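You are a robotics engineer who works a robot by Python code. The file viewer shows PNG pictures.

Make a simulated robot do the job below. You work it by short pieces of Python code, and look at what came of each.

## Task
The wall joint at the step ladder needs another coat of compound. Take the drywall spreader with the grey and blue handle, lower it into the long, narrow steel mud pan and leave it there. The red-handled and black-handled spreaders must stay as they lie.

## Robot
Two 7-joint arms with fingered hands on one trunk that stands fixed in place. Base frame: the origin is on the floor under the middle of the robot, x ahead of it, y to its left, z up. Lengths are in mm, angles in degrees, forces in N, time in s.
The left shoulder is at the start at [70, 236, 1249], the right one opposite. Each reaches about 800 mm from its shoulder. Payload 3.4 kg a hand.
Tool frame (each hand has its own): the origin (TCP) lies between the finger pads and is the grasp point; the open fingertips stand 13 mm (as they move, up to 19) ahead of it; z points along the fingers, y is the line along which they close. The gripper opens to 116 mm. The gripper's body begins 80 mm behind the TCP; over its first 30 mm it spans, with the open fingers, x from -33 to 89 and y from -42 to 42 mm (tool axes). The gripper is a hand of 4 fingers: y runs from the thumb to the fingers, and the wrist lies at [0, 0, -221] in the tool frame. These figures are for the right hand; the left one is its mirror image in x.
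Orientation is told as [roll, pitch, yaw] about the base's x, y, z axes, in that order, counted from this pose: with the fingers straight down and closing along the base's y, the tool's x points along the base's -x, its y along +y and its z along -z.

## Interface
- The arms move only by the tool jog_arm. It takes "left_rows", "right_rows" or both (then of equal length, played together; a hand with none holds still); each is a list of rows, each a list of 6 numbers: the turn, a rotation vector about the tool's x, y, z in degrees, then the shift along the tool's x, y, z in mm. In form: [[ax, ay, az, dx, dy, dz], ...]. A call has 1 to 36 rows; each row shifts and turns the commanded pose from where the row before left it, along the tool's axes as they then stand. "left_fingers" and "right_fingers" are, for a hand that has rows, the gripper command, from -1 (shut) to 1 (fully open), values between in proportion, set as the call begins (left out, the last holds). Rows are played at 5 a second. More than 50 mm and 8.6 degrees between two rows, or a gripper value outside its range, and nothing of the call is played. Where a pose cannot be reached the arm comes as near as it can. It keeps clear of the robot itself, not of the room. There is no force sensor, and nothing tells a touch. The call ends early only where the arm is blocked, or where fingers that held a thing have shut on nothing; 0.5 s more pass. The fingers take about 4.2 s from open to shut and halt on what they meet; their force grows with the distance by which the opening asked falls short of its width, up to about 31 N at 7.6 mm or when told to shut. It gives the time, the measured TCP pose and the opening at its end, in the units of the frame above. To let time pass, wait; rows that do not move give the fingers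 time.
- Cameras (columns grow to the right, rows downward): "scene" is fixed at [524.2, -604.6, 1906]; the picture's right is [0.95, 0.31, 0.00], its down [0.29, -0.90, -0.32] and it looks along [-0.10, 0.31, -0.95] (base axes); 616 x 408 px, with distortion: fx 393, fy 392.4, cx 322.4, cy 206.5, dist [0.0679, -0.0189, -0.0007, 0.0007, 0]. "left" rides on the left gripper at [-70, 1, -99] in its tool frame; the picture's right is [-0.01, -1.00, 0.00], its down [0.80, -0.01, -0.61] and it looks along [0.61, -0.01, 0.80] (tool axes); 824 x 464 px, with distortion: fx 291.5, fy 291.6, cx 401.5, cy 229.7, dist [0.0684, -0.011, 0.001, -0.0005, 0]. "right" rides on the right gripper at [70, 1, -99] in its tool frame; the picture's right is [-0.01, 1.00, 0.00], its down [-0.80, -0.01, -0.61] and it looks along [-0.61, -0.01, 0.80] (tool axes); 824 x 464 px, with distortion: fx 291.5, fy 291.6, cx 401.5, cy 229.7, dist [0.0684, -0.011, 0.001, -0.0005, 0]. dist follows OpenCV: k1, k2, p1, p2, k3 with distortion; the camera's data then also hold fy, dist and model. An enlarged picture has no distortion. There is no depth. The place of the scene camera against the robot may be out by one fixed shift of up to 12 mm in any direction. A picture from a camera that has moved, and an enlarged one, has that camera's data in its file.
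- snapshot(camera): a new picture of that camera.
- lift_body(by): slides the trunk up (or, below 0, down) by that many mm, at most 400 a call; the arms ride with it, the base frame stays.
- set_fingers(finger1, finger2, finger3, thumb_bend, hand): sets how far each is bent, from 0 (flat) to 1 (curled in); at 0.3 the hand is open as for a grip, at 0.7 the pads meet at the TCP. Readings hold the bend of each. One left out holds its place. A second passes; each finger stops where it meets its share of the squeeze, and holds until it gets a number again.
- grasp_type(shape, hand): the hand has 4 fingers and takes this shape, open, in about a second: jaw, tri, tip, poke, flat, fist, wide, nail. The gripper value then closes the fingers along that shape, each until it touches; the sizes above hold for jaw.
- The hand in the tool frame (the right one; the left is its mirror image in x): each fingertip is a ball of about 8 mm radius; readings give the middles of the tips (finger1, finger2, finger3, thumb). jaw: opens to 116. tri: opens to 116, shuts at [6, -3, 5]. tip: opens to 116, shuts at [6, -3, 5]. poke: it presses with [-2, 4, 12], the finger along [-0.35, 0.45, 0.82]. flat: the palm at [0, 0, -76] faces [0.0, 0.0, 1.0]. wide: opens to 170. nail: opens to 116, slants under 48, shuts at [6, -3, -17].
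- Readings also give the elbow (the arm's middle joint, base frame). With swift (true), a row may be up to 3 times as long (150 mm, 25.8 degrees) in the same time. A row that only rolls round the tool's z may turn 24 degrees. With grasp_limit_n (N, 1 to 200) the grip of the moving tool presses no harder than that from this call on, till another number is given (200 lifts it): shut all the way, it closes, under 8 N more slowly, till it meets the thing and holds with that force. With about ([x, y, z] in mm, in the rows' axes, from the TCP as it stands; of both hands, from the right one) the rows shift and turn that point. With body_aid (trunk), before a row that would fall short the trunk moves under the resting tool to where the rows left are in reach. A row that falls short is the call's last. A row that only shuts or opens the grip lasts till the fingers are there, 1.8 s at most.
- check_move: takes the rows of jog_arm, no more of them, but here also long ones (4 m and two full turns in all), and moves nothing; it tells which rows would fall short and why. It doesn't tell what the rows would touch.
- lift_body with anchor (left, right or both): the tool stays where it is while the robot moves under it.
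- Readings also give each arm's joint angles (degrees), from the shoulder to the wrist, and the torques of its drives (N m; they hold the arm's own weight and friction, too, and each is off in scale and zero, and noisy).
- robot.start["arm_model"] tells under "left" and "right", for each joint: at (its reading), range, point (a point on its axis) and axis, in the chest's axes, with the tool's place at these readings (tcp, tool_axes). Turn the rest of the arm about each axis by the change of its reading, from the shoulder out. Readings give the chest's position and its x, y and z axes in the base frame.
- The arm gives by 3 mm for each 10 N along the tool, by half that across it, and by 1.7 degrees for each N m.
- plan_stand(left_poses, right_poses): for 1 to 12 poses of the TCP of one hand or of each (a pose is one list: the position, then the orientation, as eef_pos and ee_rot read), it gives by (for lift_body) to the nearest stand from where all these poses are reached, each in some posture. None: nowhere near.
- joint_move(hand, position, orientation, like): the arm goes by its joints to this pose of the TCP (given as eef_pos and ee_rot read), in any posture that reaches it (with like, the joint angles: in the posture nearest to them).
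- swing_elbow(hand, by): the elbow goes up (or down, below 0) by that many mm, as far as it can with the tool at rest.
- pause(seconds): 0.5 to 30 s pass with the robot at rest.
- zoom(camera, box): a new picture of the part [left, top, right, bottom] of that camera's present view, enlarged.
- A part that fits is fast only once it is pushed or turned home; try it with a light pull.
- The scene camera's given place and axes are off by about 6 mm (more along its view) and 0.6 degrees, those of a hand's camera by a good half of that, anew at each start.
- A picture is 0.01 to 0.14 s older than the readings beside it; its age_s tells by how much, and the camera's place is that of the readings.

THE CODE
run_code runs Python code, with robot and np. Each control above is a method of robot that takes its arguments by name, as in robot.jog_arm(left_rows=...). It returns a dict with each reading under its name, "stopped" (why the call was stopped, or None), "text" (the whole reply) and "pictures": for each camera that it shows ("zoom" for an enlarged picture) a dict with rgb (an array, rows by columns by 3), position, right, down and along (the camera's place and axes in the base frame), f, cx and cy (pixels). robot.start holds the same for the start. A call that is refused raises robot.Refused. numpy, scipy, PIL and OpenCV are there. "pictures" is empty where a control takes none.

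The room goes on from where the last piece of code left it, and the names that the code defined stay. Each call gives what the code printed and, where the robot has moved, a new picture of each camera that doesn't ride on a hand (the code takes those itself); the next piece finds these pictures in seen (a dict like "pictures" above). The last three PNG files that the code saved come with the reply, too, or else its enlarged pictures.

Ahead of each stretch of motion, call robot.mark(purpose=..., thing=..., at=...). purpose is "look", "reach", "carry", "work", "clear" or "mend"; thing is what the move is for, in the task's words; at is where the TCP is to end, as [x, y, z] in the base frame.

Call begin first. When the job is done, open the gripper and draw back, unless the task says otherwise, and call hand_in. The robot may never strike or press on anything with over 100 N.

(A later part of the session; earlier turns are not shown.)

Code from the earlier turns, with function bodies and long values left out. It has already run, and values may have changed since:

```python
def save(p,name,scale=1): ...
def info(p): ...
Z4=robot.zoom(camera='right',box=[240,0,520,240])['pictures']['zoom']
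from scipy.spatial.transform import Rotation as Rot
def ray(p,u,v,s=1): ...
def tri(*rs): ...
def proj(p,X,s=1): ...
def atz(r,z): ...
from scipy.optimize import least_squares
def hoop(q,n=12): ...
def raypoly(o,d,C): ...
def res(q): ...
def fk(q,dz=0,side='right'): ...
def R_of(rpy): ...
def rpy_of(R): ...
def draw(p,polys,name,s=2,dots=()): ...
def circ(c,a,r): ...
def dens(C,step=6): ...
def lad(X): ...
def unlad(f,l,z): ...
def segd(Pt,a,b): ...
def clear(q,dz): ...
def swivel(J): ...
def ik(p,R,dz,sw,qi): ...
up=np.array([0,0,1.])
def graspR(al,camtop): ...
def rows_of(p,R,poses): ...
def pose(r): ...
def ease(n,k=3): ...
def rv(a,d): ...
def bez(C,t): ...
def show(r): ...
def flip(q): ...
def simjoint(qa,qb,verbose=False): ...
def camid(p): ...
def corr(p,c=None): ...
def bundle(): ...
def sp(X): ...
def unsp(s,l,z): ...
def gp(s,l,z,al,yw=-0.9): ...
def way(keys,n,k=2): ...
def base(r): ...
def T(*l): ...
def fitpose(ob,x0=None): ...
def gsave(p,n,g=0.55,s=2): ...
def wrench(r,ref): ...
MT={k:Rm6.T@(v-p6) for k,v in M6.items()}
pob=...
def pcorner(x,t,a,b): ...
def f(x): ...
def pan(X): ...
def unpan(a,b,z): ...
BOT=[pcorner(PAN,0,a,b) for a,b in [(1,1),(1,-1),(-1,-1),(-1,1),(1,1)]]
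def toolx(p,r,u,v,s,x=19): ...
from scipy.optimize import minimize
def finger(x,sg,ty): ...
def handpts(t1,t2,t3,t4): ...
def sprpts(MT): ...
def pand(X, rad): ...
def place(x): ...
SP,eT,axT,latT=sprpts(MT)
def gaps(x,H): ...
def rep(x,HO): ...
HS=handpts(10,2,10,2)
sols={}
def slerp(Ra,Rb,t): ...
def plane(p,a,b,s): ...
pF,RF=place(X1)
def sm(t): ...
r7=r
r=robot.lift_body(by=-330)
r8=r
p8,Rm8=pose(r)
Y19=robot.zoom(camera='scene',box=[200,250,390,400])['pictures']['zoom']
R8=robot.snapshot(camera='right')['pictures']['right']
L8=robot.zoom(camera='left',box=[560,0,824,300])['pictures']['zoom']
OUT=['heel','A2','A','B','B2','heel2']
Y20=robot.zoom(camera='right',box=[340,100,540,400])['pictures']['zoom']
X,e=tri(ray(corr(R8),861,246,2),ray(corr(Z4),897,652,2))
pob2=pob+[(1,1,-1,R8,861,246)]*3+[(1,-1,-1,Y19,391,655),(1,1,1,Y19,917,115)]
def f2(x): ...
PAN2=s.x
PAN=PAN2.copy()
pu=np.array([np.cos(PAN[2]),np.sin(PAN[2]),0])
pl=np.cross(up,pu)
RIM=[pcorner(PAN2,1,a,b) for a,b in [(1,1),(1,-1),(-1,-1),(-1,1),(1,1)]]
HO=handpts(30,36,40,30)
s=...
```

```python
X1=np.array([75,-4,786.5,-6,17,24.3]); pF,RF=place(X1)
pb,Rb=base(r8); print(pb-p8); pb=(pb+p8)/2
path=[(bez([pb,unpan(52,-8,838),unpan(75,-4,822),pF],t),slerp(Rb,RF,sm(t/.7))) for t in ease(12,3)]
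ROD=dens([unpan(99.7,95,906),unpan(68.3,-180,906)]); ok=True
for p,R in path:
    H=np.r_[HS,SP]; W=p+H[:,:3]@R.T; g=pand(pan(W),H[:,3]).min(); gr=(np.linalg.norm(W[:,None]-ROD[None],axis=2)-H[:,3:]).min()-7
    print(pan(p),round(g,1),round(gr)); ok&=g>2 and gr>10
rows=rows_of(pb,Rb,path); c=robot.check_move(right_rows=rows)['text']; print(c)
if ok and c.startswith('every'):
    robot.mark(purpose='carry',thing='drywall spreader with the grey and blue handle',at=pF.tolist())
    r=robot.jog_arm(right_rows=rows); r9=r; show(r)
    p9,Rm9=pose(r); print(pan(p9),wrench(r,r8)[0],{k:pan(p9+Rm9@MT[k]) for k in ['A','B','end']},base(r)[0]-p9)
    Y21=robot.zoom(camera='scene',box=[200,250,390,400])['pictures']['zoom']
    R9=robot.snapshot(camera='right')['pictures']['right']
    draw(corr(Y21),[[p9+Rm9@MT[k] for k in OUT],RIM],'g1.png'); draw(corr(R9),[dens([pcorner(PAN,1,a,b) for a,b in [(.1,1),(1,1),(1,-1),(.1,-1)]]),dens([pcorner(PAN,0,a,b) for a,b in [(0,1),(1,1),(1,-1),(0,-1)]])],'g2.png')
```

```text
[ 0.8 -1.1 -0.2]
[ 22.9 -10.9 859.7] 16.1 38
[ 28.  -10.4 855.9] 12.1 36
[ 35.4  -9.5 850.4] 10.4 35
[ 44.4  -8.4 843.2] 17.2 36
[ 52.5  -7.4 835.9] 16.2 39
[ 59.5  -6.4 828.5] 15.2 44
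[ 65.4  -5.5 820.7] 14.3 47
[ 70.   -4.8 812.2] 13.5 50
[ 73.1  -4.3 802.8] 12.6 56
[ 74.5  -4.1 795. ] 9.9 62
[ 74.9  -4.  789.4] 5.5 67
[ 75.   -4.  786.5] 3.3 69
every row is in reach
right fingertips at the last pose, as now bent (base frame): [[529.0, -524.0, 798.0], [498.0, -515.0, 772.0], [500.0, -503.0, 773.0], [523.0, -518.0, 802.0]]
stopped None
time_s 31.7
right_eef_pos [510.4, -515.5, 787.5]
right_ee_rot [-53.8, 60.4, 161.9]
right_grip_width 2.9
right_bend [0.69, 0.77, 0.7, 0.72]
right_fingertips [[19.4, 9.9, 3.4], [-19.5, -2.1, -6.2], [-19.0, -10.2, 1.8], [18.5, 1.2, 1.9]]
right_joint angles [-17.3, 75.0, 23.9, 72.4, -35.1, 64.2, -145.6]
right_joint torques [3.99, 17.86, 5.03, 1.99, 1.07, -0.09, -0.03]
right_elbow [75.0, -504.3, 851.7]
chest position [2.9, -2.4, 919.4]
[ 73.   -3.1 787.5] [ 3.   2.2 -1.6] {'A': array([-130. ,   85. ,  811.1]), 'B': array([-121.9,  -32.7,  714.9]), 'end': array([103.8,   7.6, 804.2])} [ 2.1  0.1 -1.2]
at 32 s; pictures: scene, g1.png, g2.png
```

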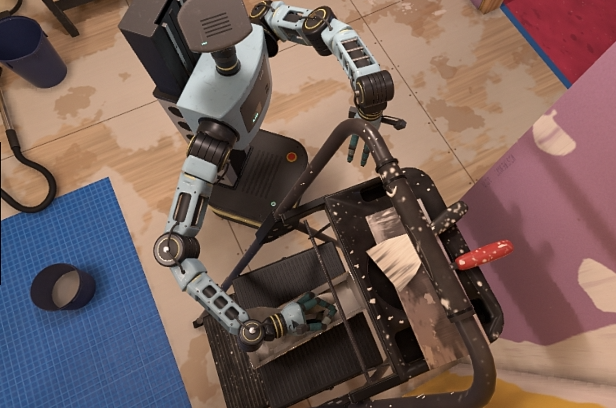

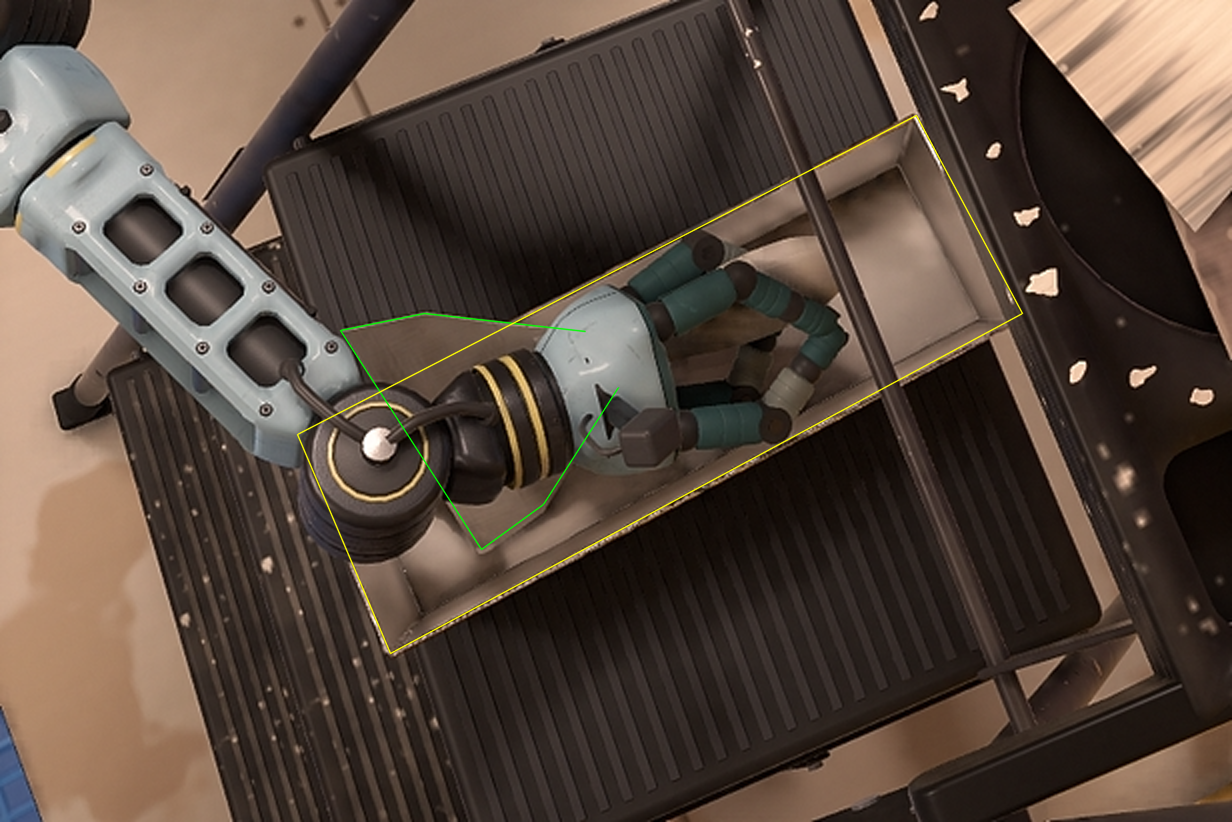

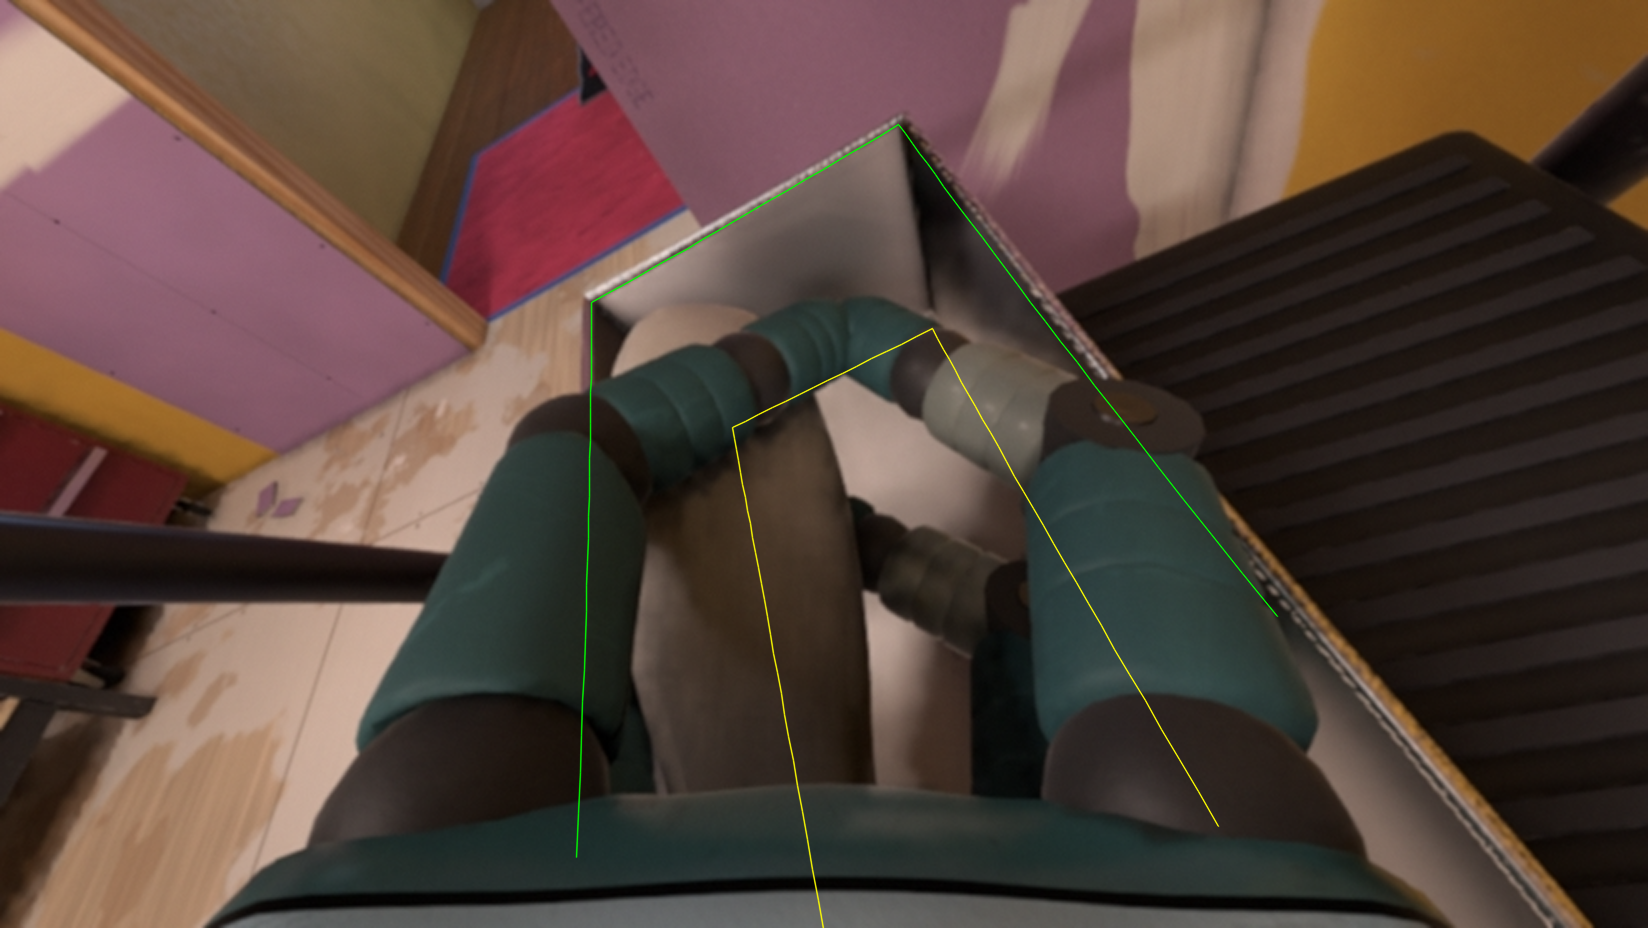

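```python
PAN[:2]-=1.0*pl[:2]; PAN[5]=781; PAN[4]=111; pc=np.array([PAN[0],PAN[1],0])
HO=handpts(10,34,38,50); HC2=handpts(10,2,10,50)
for r0,pi0 in ((30,25),(40,35),(30,45)):
    def cost(x):
        p,R=place(x); g=np.r_[gaps(x,HO)-4,gaps(x,HC2)-4]
        return (p+R@[-12,0,-8])[2]+2*(np.minimum(g,0)**2).sum()+0.05*(x[0]-76)**2+0.02*((x[3]+6)**2+(x[4]-17)**2+(x[5]-24)**2)
    s=minimize(cost,[75,-5,775,-6,pi0,r0],method='BFGS'); rep(s.x,HO); p,R=place(s.x); print(pan(p+R@[-19,0,3]))
X2=s.x
robot.mark(purpose='carry',thing='drywall spreader with the grey and blue handle',at=place(X2)[0].tolist())
r=robot.set_fingers(hand='right',thumb_bend=0.42); r10=r; show(r); p10,Rm10=pose(r)
Y22=robot.zoom(camera='scene',box=[220,260,380,380])['pictures']['zoom']
R10=robot.snapshot(camera='right')['pictures']['right']
gsave(Y22,'g1.png',.7); gsave(R10,'g2.png',.7)
```

```text
[ 76.  -10.4 760.  -19.   24.4  41.1] gap open 3.8 shut 4.0 spr -26.2 {'A': [-86.0, 126.0, 829.0], 'B': [-119.0, 45.0, 705.0], 'mid': [66.0, 5.0, 774.0], 'end': [109.0, -15.0, 775.0]} roll 55.0
[ 77.1   2.4 745.7]
[ 76.  -10.4 760.  -19.   24.4  41.1] gap open 3.8 shut 4.0 spr -26.2 {'A': [-86.0, 126.0, 829.0], 'B': [-119.0, 45.0, 705.0], 'mid': [66.0, 5.0, 774.0], 'end': [109.0, -15.0, 775.0]} roll 55.0
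[ 77.1   2.4 745.7]
[ 76.  -10.2 776.4 -11.8  24.7  24.8] gap open 3.9 shut 4.0 spr 7.4 {'A': [-111.0, 98.0, 828.0], 'B': [-129.0, -17.0, 730.0], 'mid': [63.0, 6.0, 788.0], 'end': [110.0, -3.0, 789.0]} roll 40.0
[ 73.2  -1.5 759.5]
stopped None
time_s 33.0
right_eef_pos [510.6, -515.6, 787.0]
right_ee_rot [-53.7, 60.2, 161.2]
right_grip_width 18.8
right_bend [0.95, 0.78, 0.69, 0.39]
right_fingertips [[18.6, -30.2, -25.2], [-19.0, -4.0, -6.4], [-19.3, -11.9, 2.1], [19.8, -37.9, 7.9]]
right_joint angles [-18.3, 74.6, 25.1, 73.2, -35.8, 63.2, -144.7]
right_joint torques [3.86, 18.26, 4.93, 2.1, 0.84, -0.25, -0.29]
right_elbow [73.3, -500.7, 852.8]
chest position [1.3, -2.2, 919.7]
at 34 s; pictures: scene, g1.png, g2.png
```

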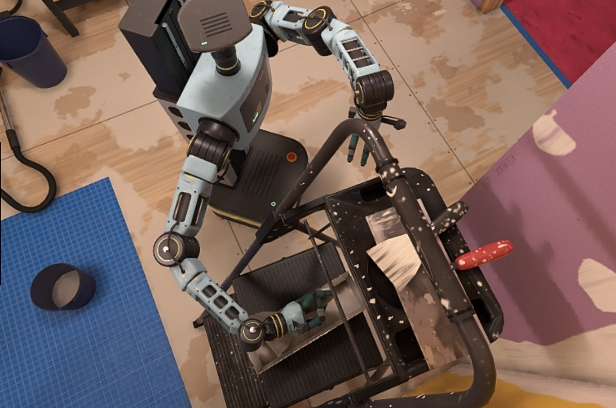

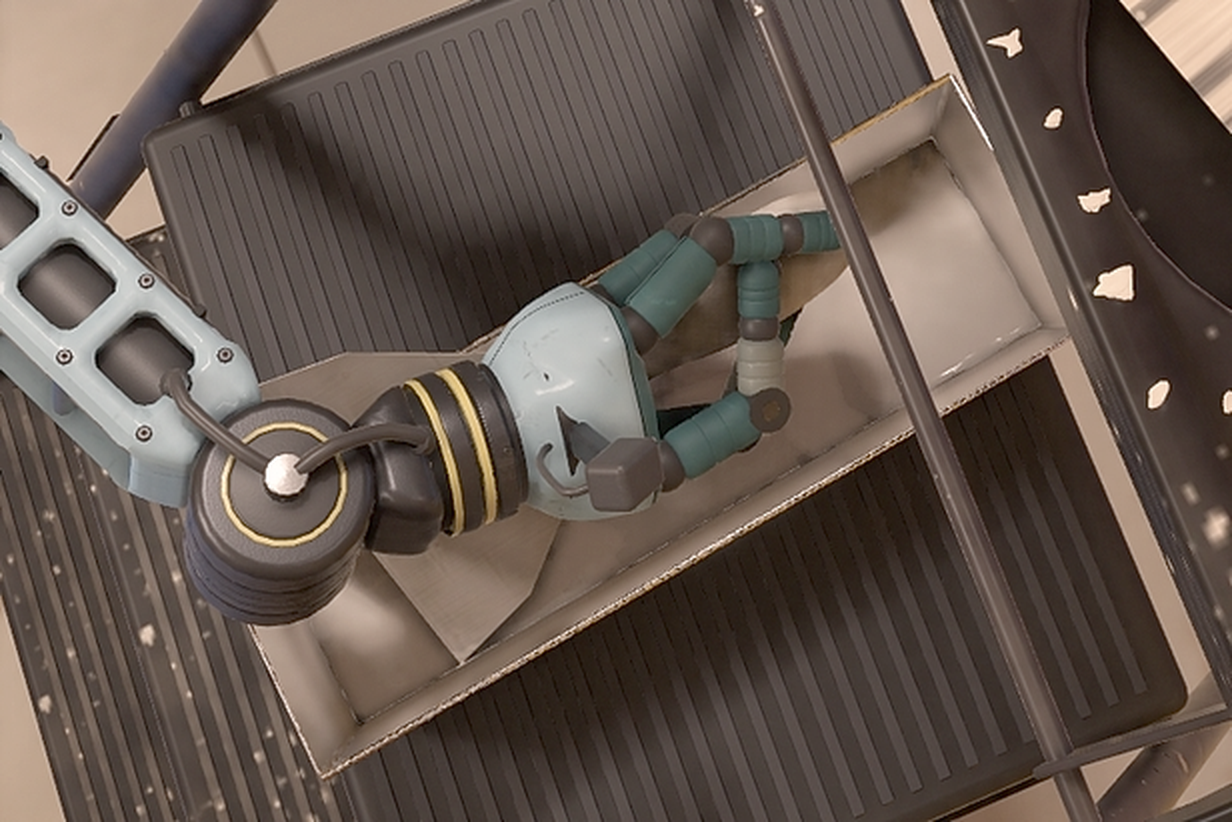

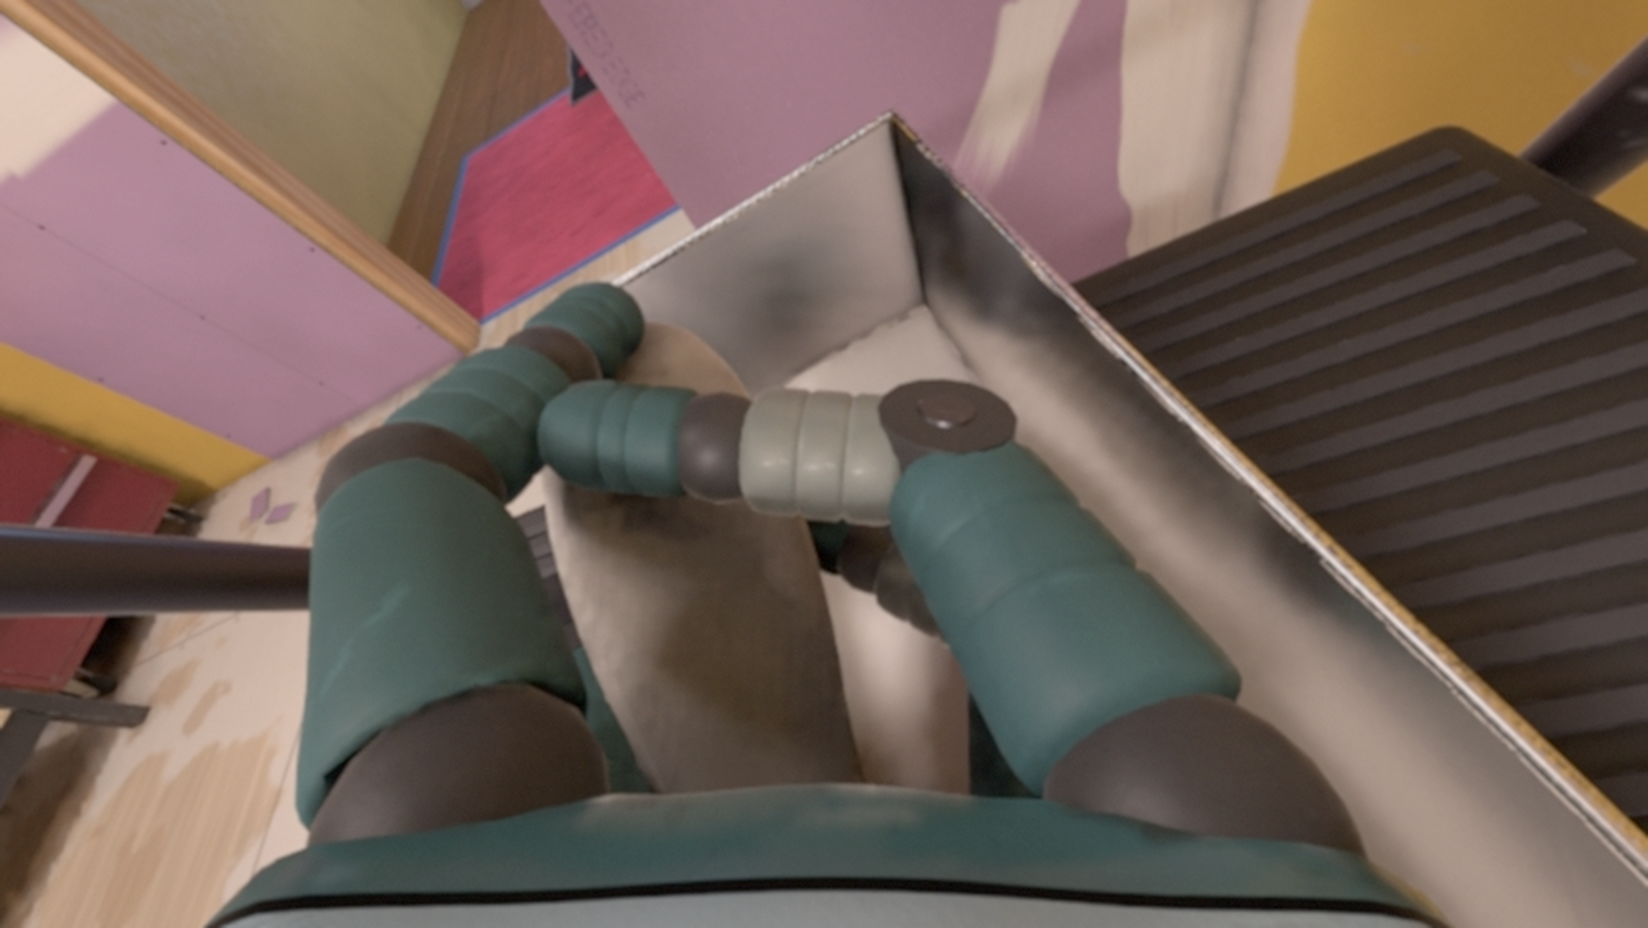

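```python
print('p2',pan(atz(ray(corr(Y22),326,777,2),781)),'p3',pan(atz(ray(corr(Y22),951,73,2),781)),wrench(r10,r9)[0])
robot.mark(purpose='carry',thing='drywall spreader with the grey and blue handle',at=place(X2)[0].tolist())
r=robot.set_fingers(hand='right',finger1=0.6); r11=r; show(r); p11,Rm11=pose(r)
Y23=robot.zoom(camera='scene',box=[220,260,380,380])['pictures']['zoom']
R11=robot.snapshot(camera='right')['pictures']['right']
gsave(Y23,'g1.png',.7); gsave(R11,'g2.png',.7)
```

```text
p2 [-168.2  -71.7  781. ] p3 [170.3  56.1 781. ] [-1.9 -0.2  0.5]
stopped None
time_s 35.0
right_eef_pos [510.8, -515.1, 787.1]
right_ee_rot [-53.2, 60.3, 162.3]
right_grip_width 25.2
right_bend [0.76, 0.77, 0.7, 0.44]
right_fingertips [[19.1, -3.4, -1.5], [-18.9, -1.8, -6.8], [-18.6, -9.8, 2.4], [19.2, -42.2, 4.8]]
right_joint angles [-17.3, 75.1, 23.8, 72.5, -35.2, 64.0, -145.5]
right_joint torques [3.59, 15.84, 4.32, 1.39, 1.03, -0.15, -0.02]
right_elbow [77.9, -504.2, 859.2]
chest position [1.6, -2.3, 919.7]
at 35 s; pictures: scene, g1.png, g2.png
```

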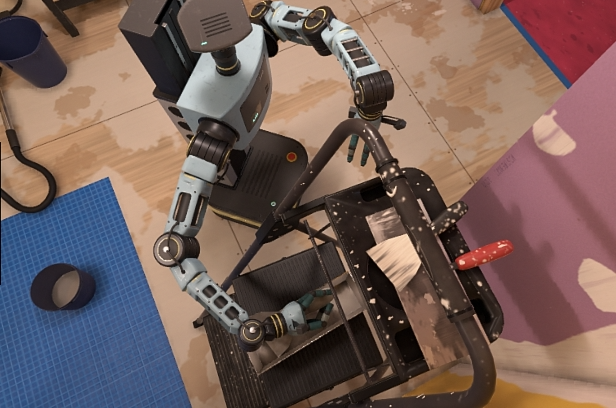

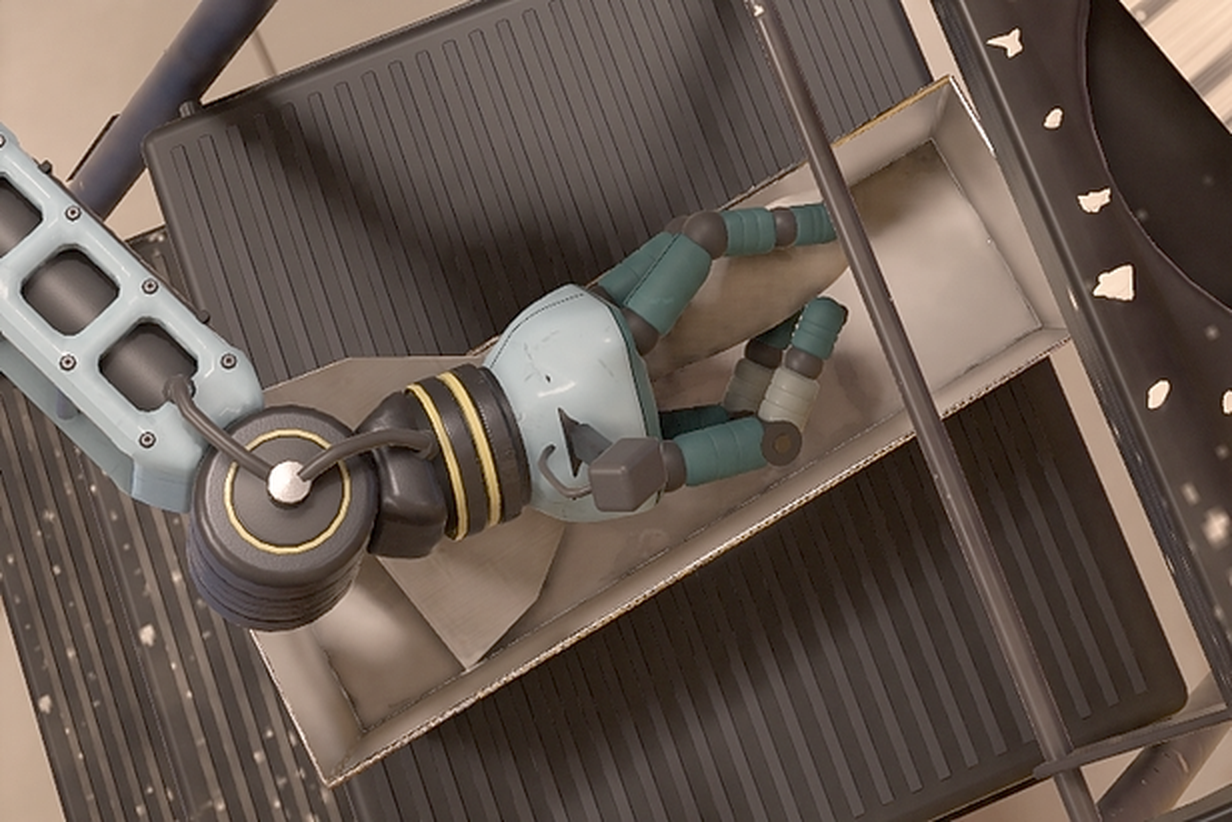

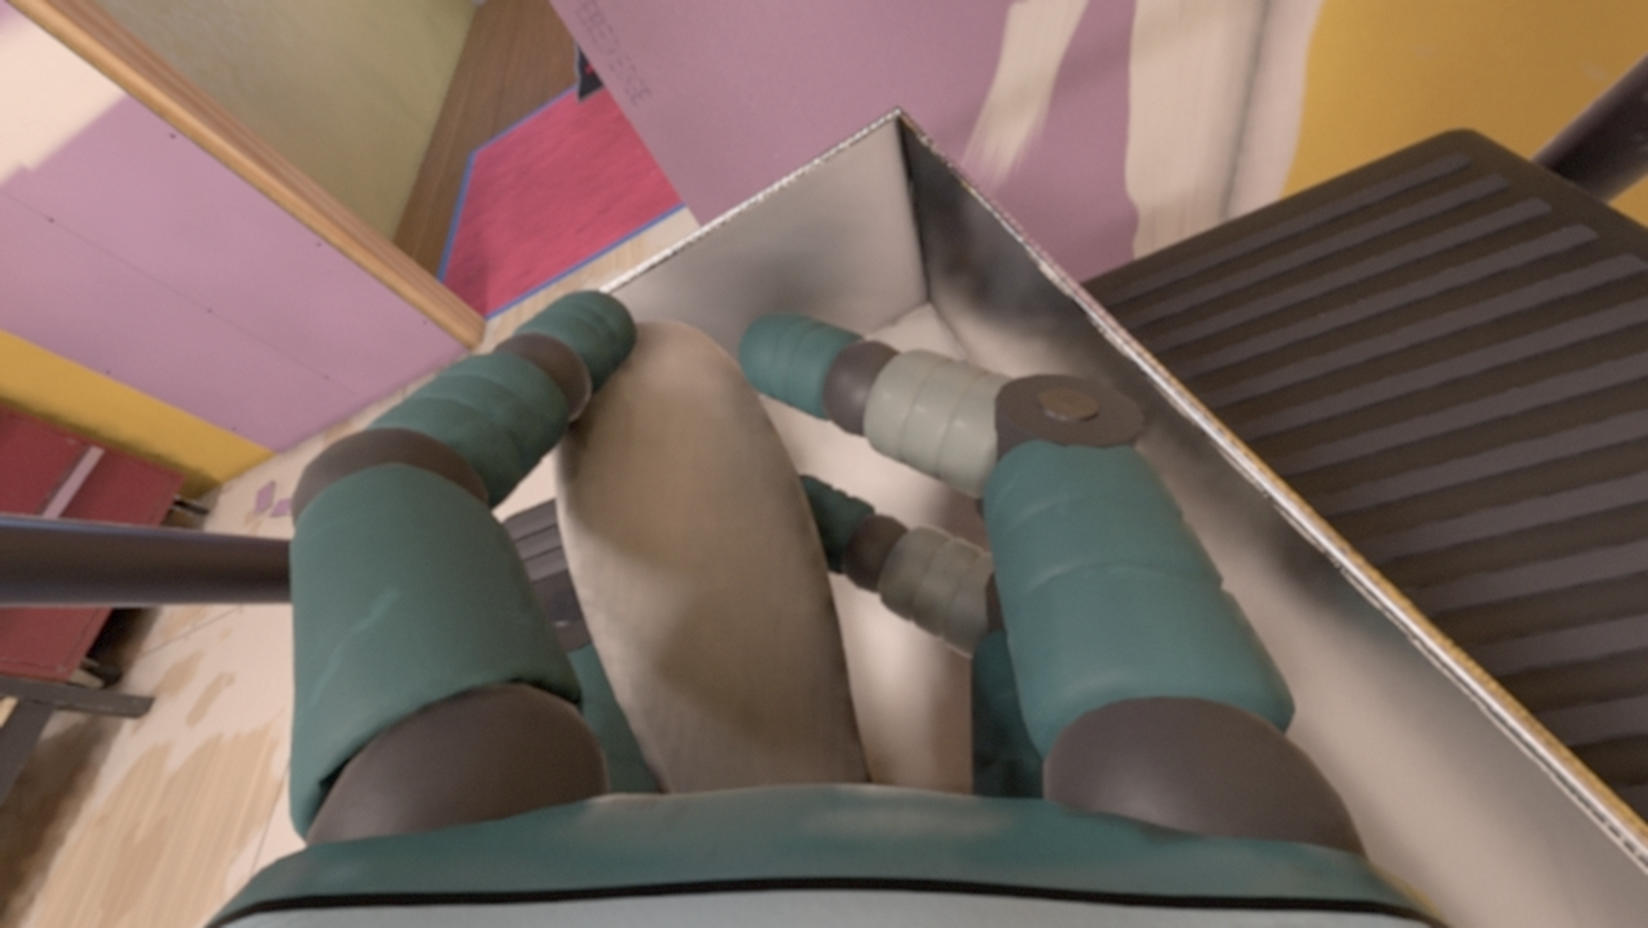

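```python
Y24=robot.zoom(camera='scene',box=[220,260,380,380])['pictures']['zoom']
R12=robot.snapshot(camera='right')['pictures']['right']
print(robot.check_move(right_rows=[[0]*6])['text'])
ob=[(1,-1,-1,Y23,329,786),(1,1,1,Y23,950,74),(1,1,-1,R11,899,108)]
def f3(x):
    e=[]
    for t,a,b,p,u,v in ob:
        o,d=ray(corr(p),u,v,2); e+=list(np.cross(pcorner(np.r_[x[:3],345,113,x[3],PAN[6:]],t,a,b)-o,d))
    return e
s=least_squares(f3,np.r_[PAN[:3],781]); print(s.x,np.degrees(s.x[2]),s.fun)
PAN[:3]=s.x[:3]; PAN[5]=s.x[3]; pc=np.array([PAN[0],PAN[1],0]); pu=np.array([np.cos(PAN[2]),np.sin(PAN[2]),0]); pl=np.cross(up,pu)
print('floor corner',pan(tri(ray(corr(R11),929,303,2),ray(corr(Y23),1043,330,2))[0]))
# spreader pose from blade corners and handle outline
pts_=[('B',Y23,469,669),('B2',Y23,540,595),('A2',Y23,347,358)]
sil=[(R11,555,480),(R11,590,620),(R11,640,750),(R11,670,320),(R11,760,400),(R11,815,520),(R11,845,650),(R11,866,760),(Y23,850,265),(Y23,760,335),(Y23,680,368)]
def f4(x,out=False):
    R=Rot.from_rotvec(np.radians(x[3:])).as_matrix()@Rm11; p=p11+x[:3]; e=[]
    if out: return p,R
    for k,pp,u,v in pts_:
        o,d=ray(corr(pp),u,v,2); e+=list(np.cross(p+R@MT[k]-o,d))
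    Hs=SP[-14:]; Hd=np.concatenate([dens(list(Hs[i::2]),2) for i in (0,1)]+[dens(list(Hs[-2:]),2)]); W=p+Hd[:,:3]@R.T
    for pp,u,v in sil:
        o,d=ray(corr(pp),u,v,2); e.append((np.linalg.norm(np.cross(W-o,d),axis=1)-Hd[:,3]).min())
    return np.r_[e,x*0.05]
s=least_squares(f4,np.zeros(6)); print(s.x,s.fun); ps,Rsp=f4(s.x,True)
for k in ['A','B','heel','heel2','mid','end']: print(k,pan(ps+Rsp@MT[k]),Rm11.T@(ps+Rsp@MT[k]-p11))
print('tcp',pan(p11))
RIM=[pcorner(PAN,1,a,b) for a,b in [(1,1),(1,-1),(-1,-1),(-1,1),(1,1)]]
draw(corr(Y24),[[ps+Rsp@MT[k] for k in OUT],RIM],'g1.png'); gsave(R12,'g2.png',.7)
```

```text
every row is in reach
right fingertips at the last pose, as now bent (base frame): [[519.0, -516.0, 804.0], [498.0, -515.0, 772.0], [500.0, -503.0, 773.0], [505.0, -482.0, 818.0]]
[ 464.4 -571.8    0.8  781.5] 48.24446490051623 [ 0.   0.1 -0.  -0.7 -0.4 -0.1  0.4  0.1  0.7]
floor corner [159.3 -46.8 721. ]
[-2.3 10.8  2.  -6.  -5.   8.8] [-0.3 -0.1  0.   0.5 -0.7 -0.  -0.9  1.4  0.2 -0.  -0.8 -0.9 -0.6 -0.9
 -0.6 -1.2 -2.   2.1  1.6 -0.1 -0.1  0.5  0.1 -0.3 -0.3  0.4]
A [-130.6   83.1  806.2] [ -60.8  -24.2 -209.7]
B [-112.5  -45.4  726.6] [ -68.1  115.6 -150. ]
heel [-21.2  39.1 794.4] [-29.   -9.6 -96.5]
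heel2 [-16.8   6.8 774.7] [-30.6  25.5 -81.7]
mid [ 62.9  26.3 796.4] [ -4.5 -21.4 -15.8]
end [109.5  27.8 803.4] [ 10.4 -37.7  25.8]
tcp [ 73.2   3.2 787.1]
at 35 s; pictures: scene, g1.png, g2.png
```

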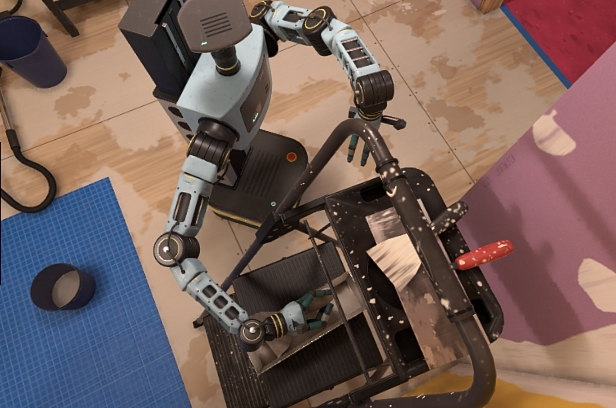

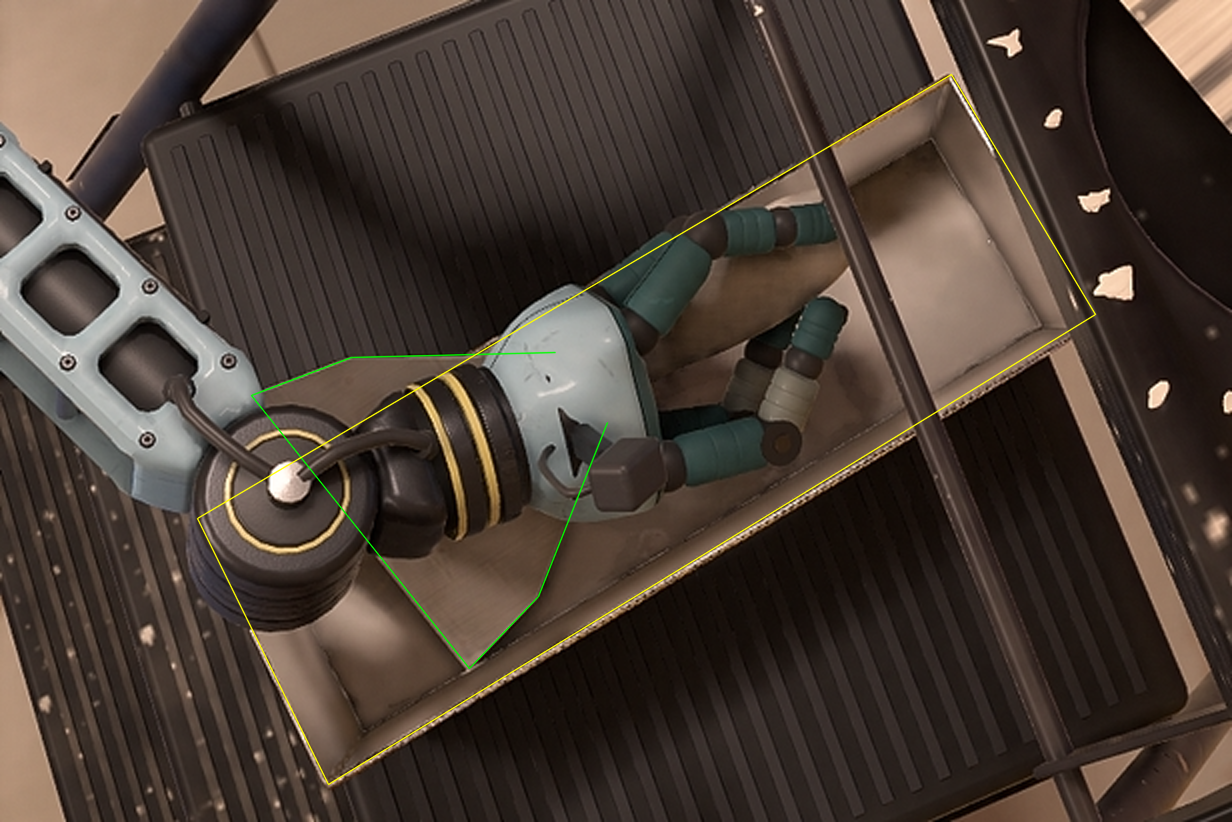

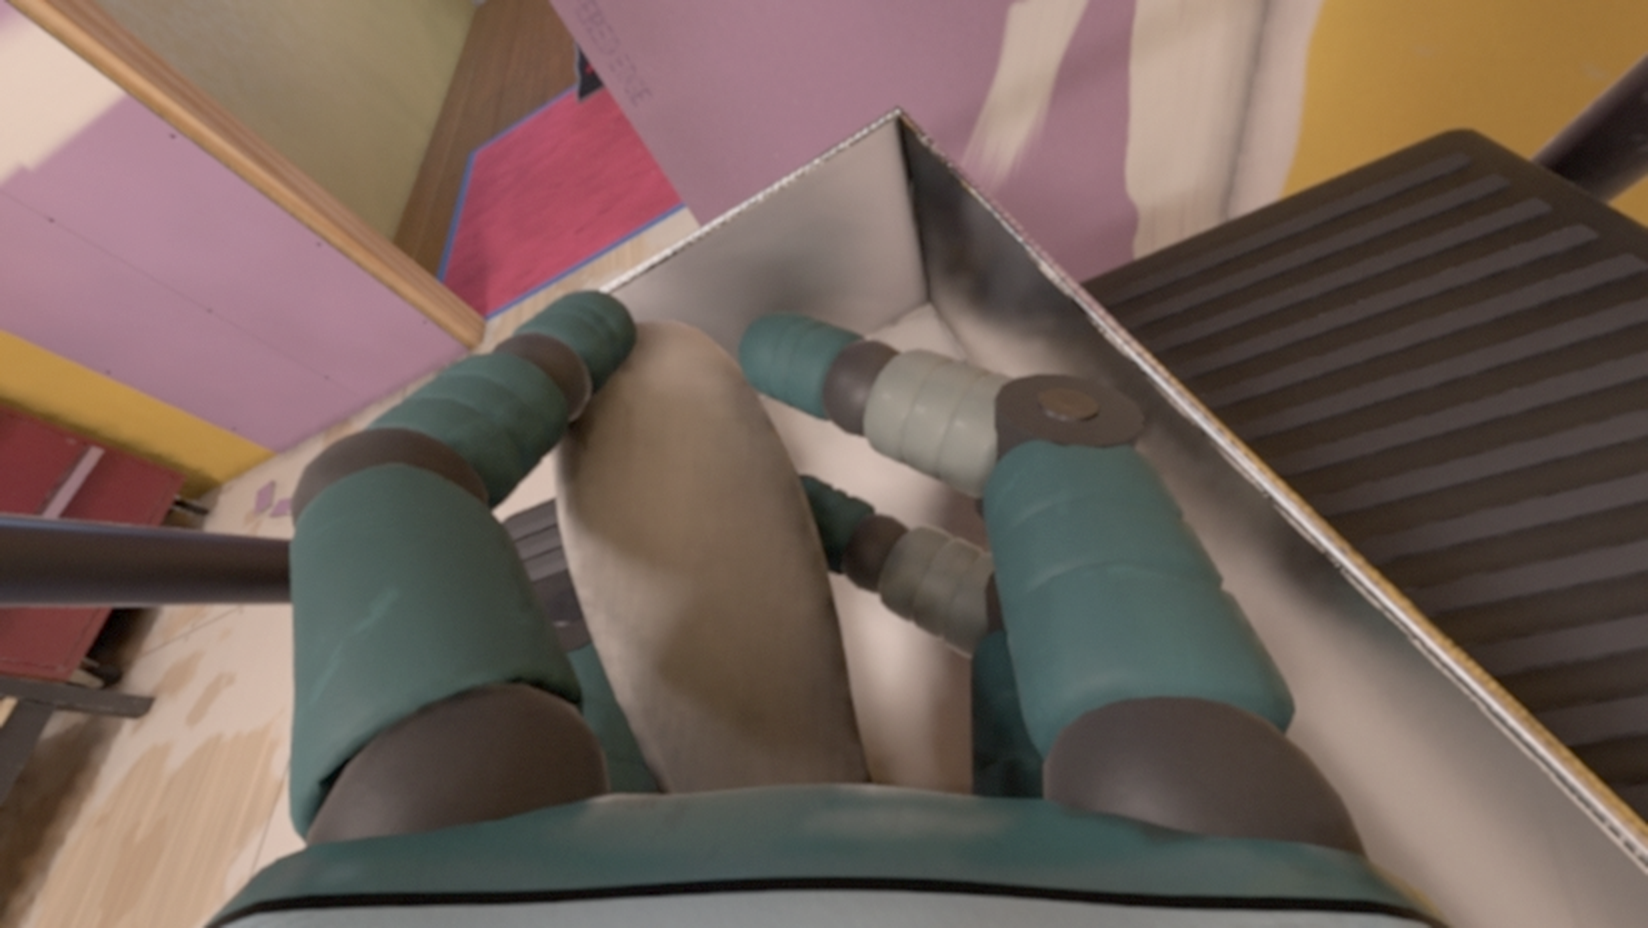

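```python
robot.mark(purpose='carry',thing='drywall spreader with the grey and blue handle',at=unpan(75,-10,770).tolist())
r=robot.set_fingers(hand='right',thumb_bend=0.28); r12=r; show(r); p12,Rm12=pose(r)
Y25=robot.zoom(camera='scene',box=[220,260,380,380])['pictures']['zoom']
R13=robot.snapshot(camera='right')['pictures']['right']
draw(corr(Y25),[[ps+Rsp@MT[k] for k in OUT],RIM],'g1.png'); gsave(R13,'g2.png',.7)
PAN[8]=721; PAN[7]=93; PAN[4]=111
HO=handpts(24,30,44,66); HC2=handpts(24,2,10,66)
def unplace(p,R):
    s=least_squares(lambda x: np.r_[place(x)[0]-p,np.degrees(Rot.from_matrix(place(x)[1]@R.T).as_rotvec())],X1); return s.x
Xn=unplace(p12,Rm12); print(Xn)
for r0,pi0 in ((30,25),(40,35),(30,45),(50,25)):
    def cost(x):
        p,R=place(x); g=np.r_[gaps(x,HO)-4,gaps(x,HC2)-4]
        return (p+R@[-12,-10,-8])[2]+2*(np.minimum(g,0)**2).sum()+0.05*(x[0]-75)**2+0.02*((x[3:]-Xn[3:])**2).sum()
    s=minimize(cost,[75,-5,775,-10,pi0,r0],method='BFGS'); rep(s.x,HO); p,R=place(s.x); print(pan(p+R@[-19,0,3]),pan(p+R@[-4.5,-21,-16]))
```

```text
stopped None
time_s 36.1
right_eef_pos [511.4, -515.2, 786.9]
right_ee_rot [-52.1, 60.0, 164.2]
right_grip_width 72.2
right_bend [0.6, 0.77, 0.71, 0.27]
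right_fingertips [[19.0, 22.0, 5.0], [-19.3, -0.5, -5.3], [-19.4, -8.6, 1.5], [19.3, -64.9, 5.4]]
right_joint angles [-16.6, 76.0, 22.6, 71.8, -34.8, 65.0, -145.8]
right_joint torques [3.51, 16.46, 4.03, 2.07, 1.15, -0.02, 0.07]
right_elbow [78.5, -503.1, 859.3]
chest position [1.8, -2.6, 919.7]
[ 73.5   2.7 786.9  -8.   17.9  24.5]
[ 75.   -8.5 767.9 -21.   23.2  37.1] gap open 3.8 shut 4.6 spr -26.3 {'A': [-86.0, 133.0, 829.0], 'B': [-120.0, 44.0, 710.0], 'mid': [66.0, 8.0, 781.0], 'end': [108.0, -13.0, 783.0]} roll 51.0
[ 76.1   3.3 752.8] [ 71.6  13.6 782.6]
[ 75.   -8.5 767.9 -21.   23.2  37.1] gap open 3.8 shut 4.6 spr -26.3 {'A': [-86.0, 133.0, 829.0], 'B': [-120.0, 44.0, 710.0], 'mid': [66.0, 8.0, 781.0], 'end': [108.0, -13.0, 783.0]} roll 51.0
[ 76.1   3.3 752.8] [ 71.6  13.6 782.6]
[ 75.   -8.5 767.9 -21.   23.2  37.1] gap open 3.8 shut 4.6 spr -26.3 {'A': [-86.0, 133.0, 829.0], 'B': [-120.0, 44.0, 710.0], 'mid': [66.0, 8.0, 781.0], 'end': [108.0, -13.0, 783.0]} roll 51.0
[ 76.1   3.3 752.8] [ 71.6  13.6 782.6]
[ 75.   -8.5 767.9 -21.   23.2  37.1] gap open 3.8 shut 4.6 spr -26.3 {'A': [-86.0, 133.0, 829.0], 'B': [-120.0, 44.0, 710.0], 'mid': [66.0, 8.0, 781.0], 'end': [108.0, -13.0, 783.0]} roll 51.0
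[ 76.1   3.3 752.8] [ 71.6  13.6 782.6]
at 36 s; pictures: scene, g1.png, g2.png
```

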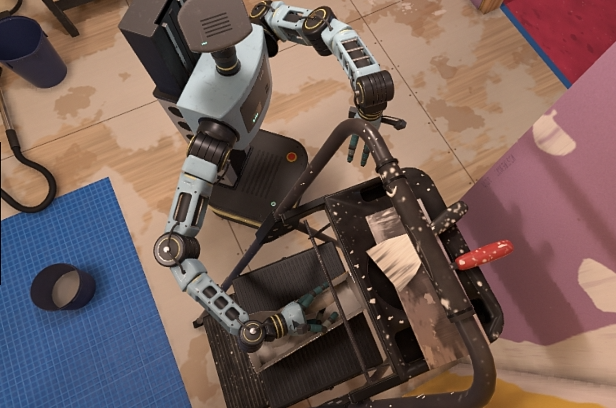

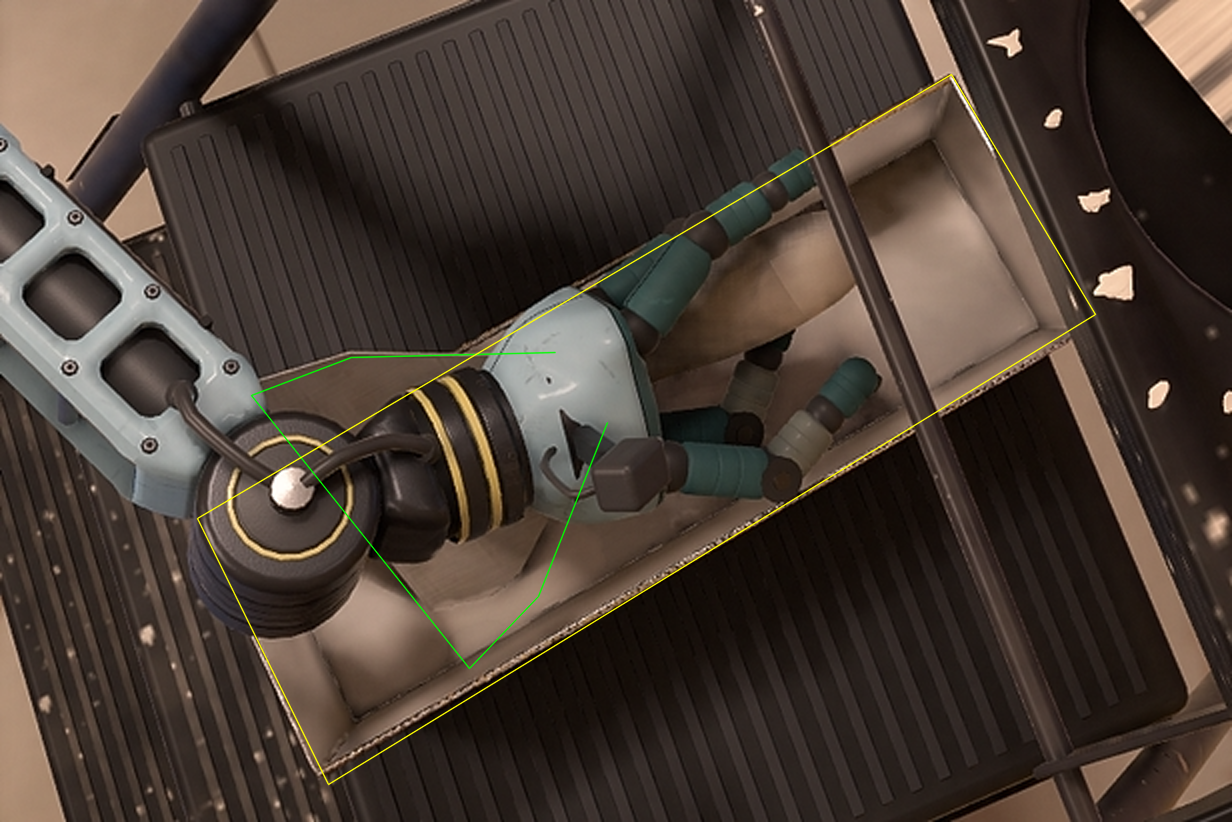

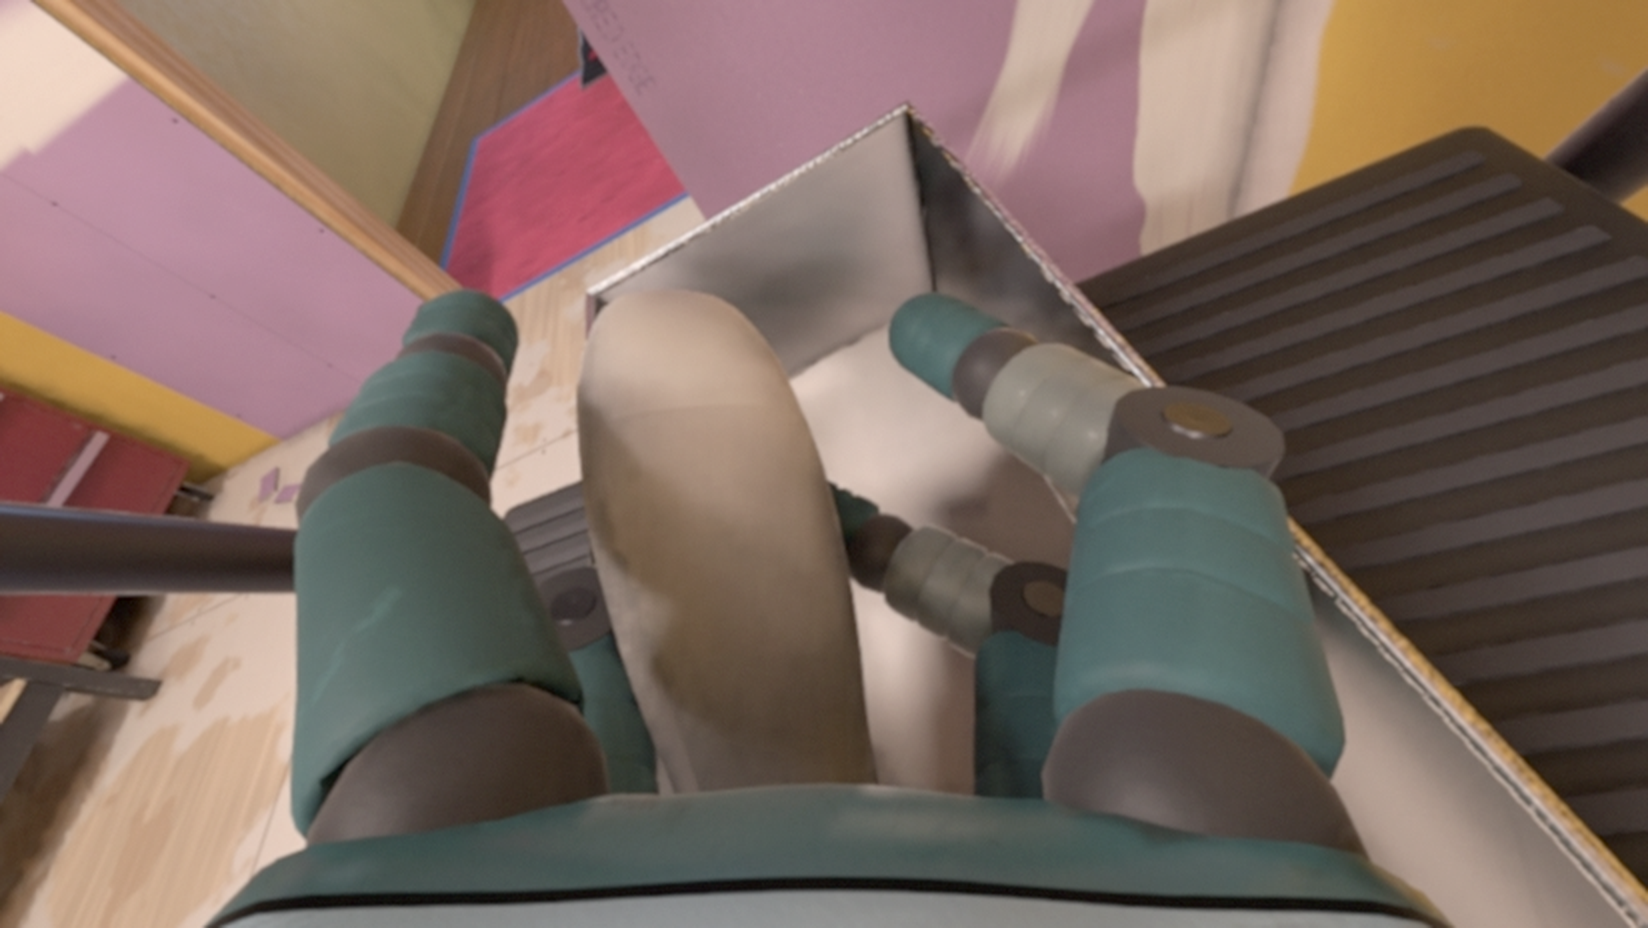

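```python
PAN[:2]+=1.5*pl[:2]; PAN[2]-=np.radians(0.5); pc=np.array([PAN[0],PAN[1],0]); pu=np.array([np.cos(PAN[2]),np.sin(PAN[2]),0]); pl=np.cross(up,pu)
Xn=unplace(p12,Rm12)
BODY=HS[60:]
def bodygap(x):
    p,R=place(x); a=np.array([-115,-28,698.]); b=np.array([-100,56,782.]); c=pan(p+R@[-3,-17,-16]); n=np.cross(c-a,b-a); n/=np.linalg.norm(n)
    return ((pan(p+BODY[:,:3]@R.T)-a)@n-BODY[:,3]).min()
g0=bodygap(Xn); print(Xn,g0)
HO=handpts(24,32,44,66)
for r0,pi0 in ((30,25),(40,35),(30,45)):
    def cost(x):
        p,R=place(x); g=np.r_[gaps(x,HO)-4,gaps(x,HC2)-4,bodygap(x)-g0-4]
        return (p+R@[-12,-10,-8])[2]+2*(np.minimum(g,0)**2).sum()+0.05*(x[0]-75)**2+0.02*((x[3:]-Xn[3:])**2).sum()
    s=minimize(cost,[75,-5,775,-10,pi0,r0],method='BFGS'); rep(s.x,HO); p,R=place(s.x); print(pan(p+R@[-19,0,3]),pan(p+R@[-3,-17,-16]),bodygap(s.x))
X2=s.x
pb,Rb=base(r12); path=[place(Xn+(X2-Xn)*t) for t in ease(6,1)]
print([round(gaps(Xn+(X2-Xn)*t,HC2).min(),1) for t in ease(6,1)], pb-p12)
print(robot.check_move(right_rows=rows_of(pb,Rb,path))['text'])
```

```text
[ 73.5   1.8 786.9  -7.5  17.9  24.5] -9.635449359770499
[ 74.9 -10.1 780.6 -11.3  25.4  22.3] gap open 3.9 shut 8.5 spr 14.4 {'A': [-114.0, 95.0, 832.0], 'B': [-131.0, -24.0, 739.0], 'mid': [62.0, 6.0, 791.0], 'end': [109.0, -2.0, 792.0]} roll 38.0
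[ 71.5  -2.  763.4] [ 65.5   9.  790.7] -5.676736779655275
[ 74.7  -3.9 768.2 -14.7  29.9  39.8] gap open 3.8 shut 6.8 spr -7.8 {'A': [-91.0, 117.0, 855.0], 'B': [-129.0, 35.0, 733.0], 'mid': [65.0, 11.0, 784.0], 'end': [109.0, -6.0, 780.0]} roll 53.0
[ 73.3   9.1 754.1] [ 69.2  13.1 783.7] -5.752591458160464
[ 74.9 -10.1 780.6 -11.3  25.4  22.3] gap open 3.9 shut 8.5 spr 14.4 {'A': [-114.0, 95.0, 832.0], 'B': [-131.0, -24.0, 739.0], 'mid': [62.0, 6.0, 791.0], 'end': [109.0, -2.0, 792.0]} roll 38.0
[ 71.5  -2.  763.4] [ 65.5   9.  790.7] -5.6767358302375985
[np.float64(5.3), np.float64(5.8), np.float64(6.5), np.float64(5.9), np.float64(4.7), np.float64(3.9)] [ 0.6  0.1 -0.2]
every row is in reach
right fingertips at the last pose, as now bent (base frame): [[544.0, -540.0, 787.0], [507.0, -523.0, 767.0], [508.0, -513.0, 767.0], [509.0, -467.0, 816.0]]
at 36 s; pictures: scene
```

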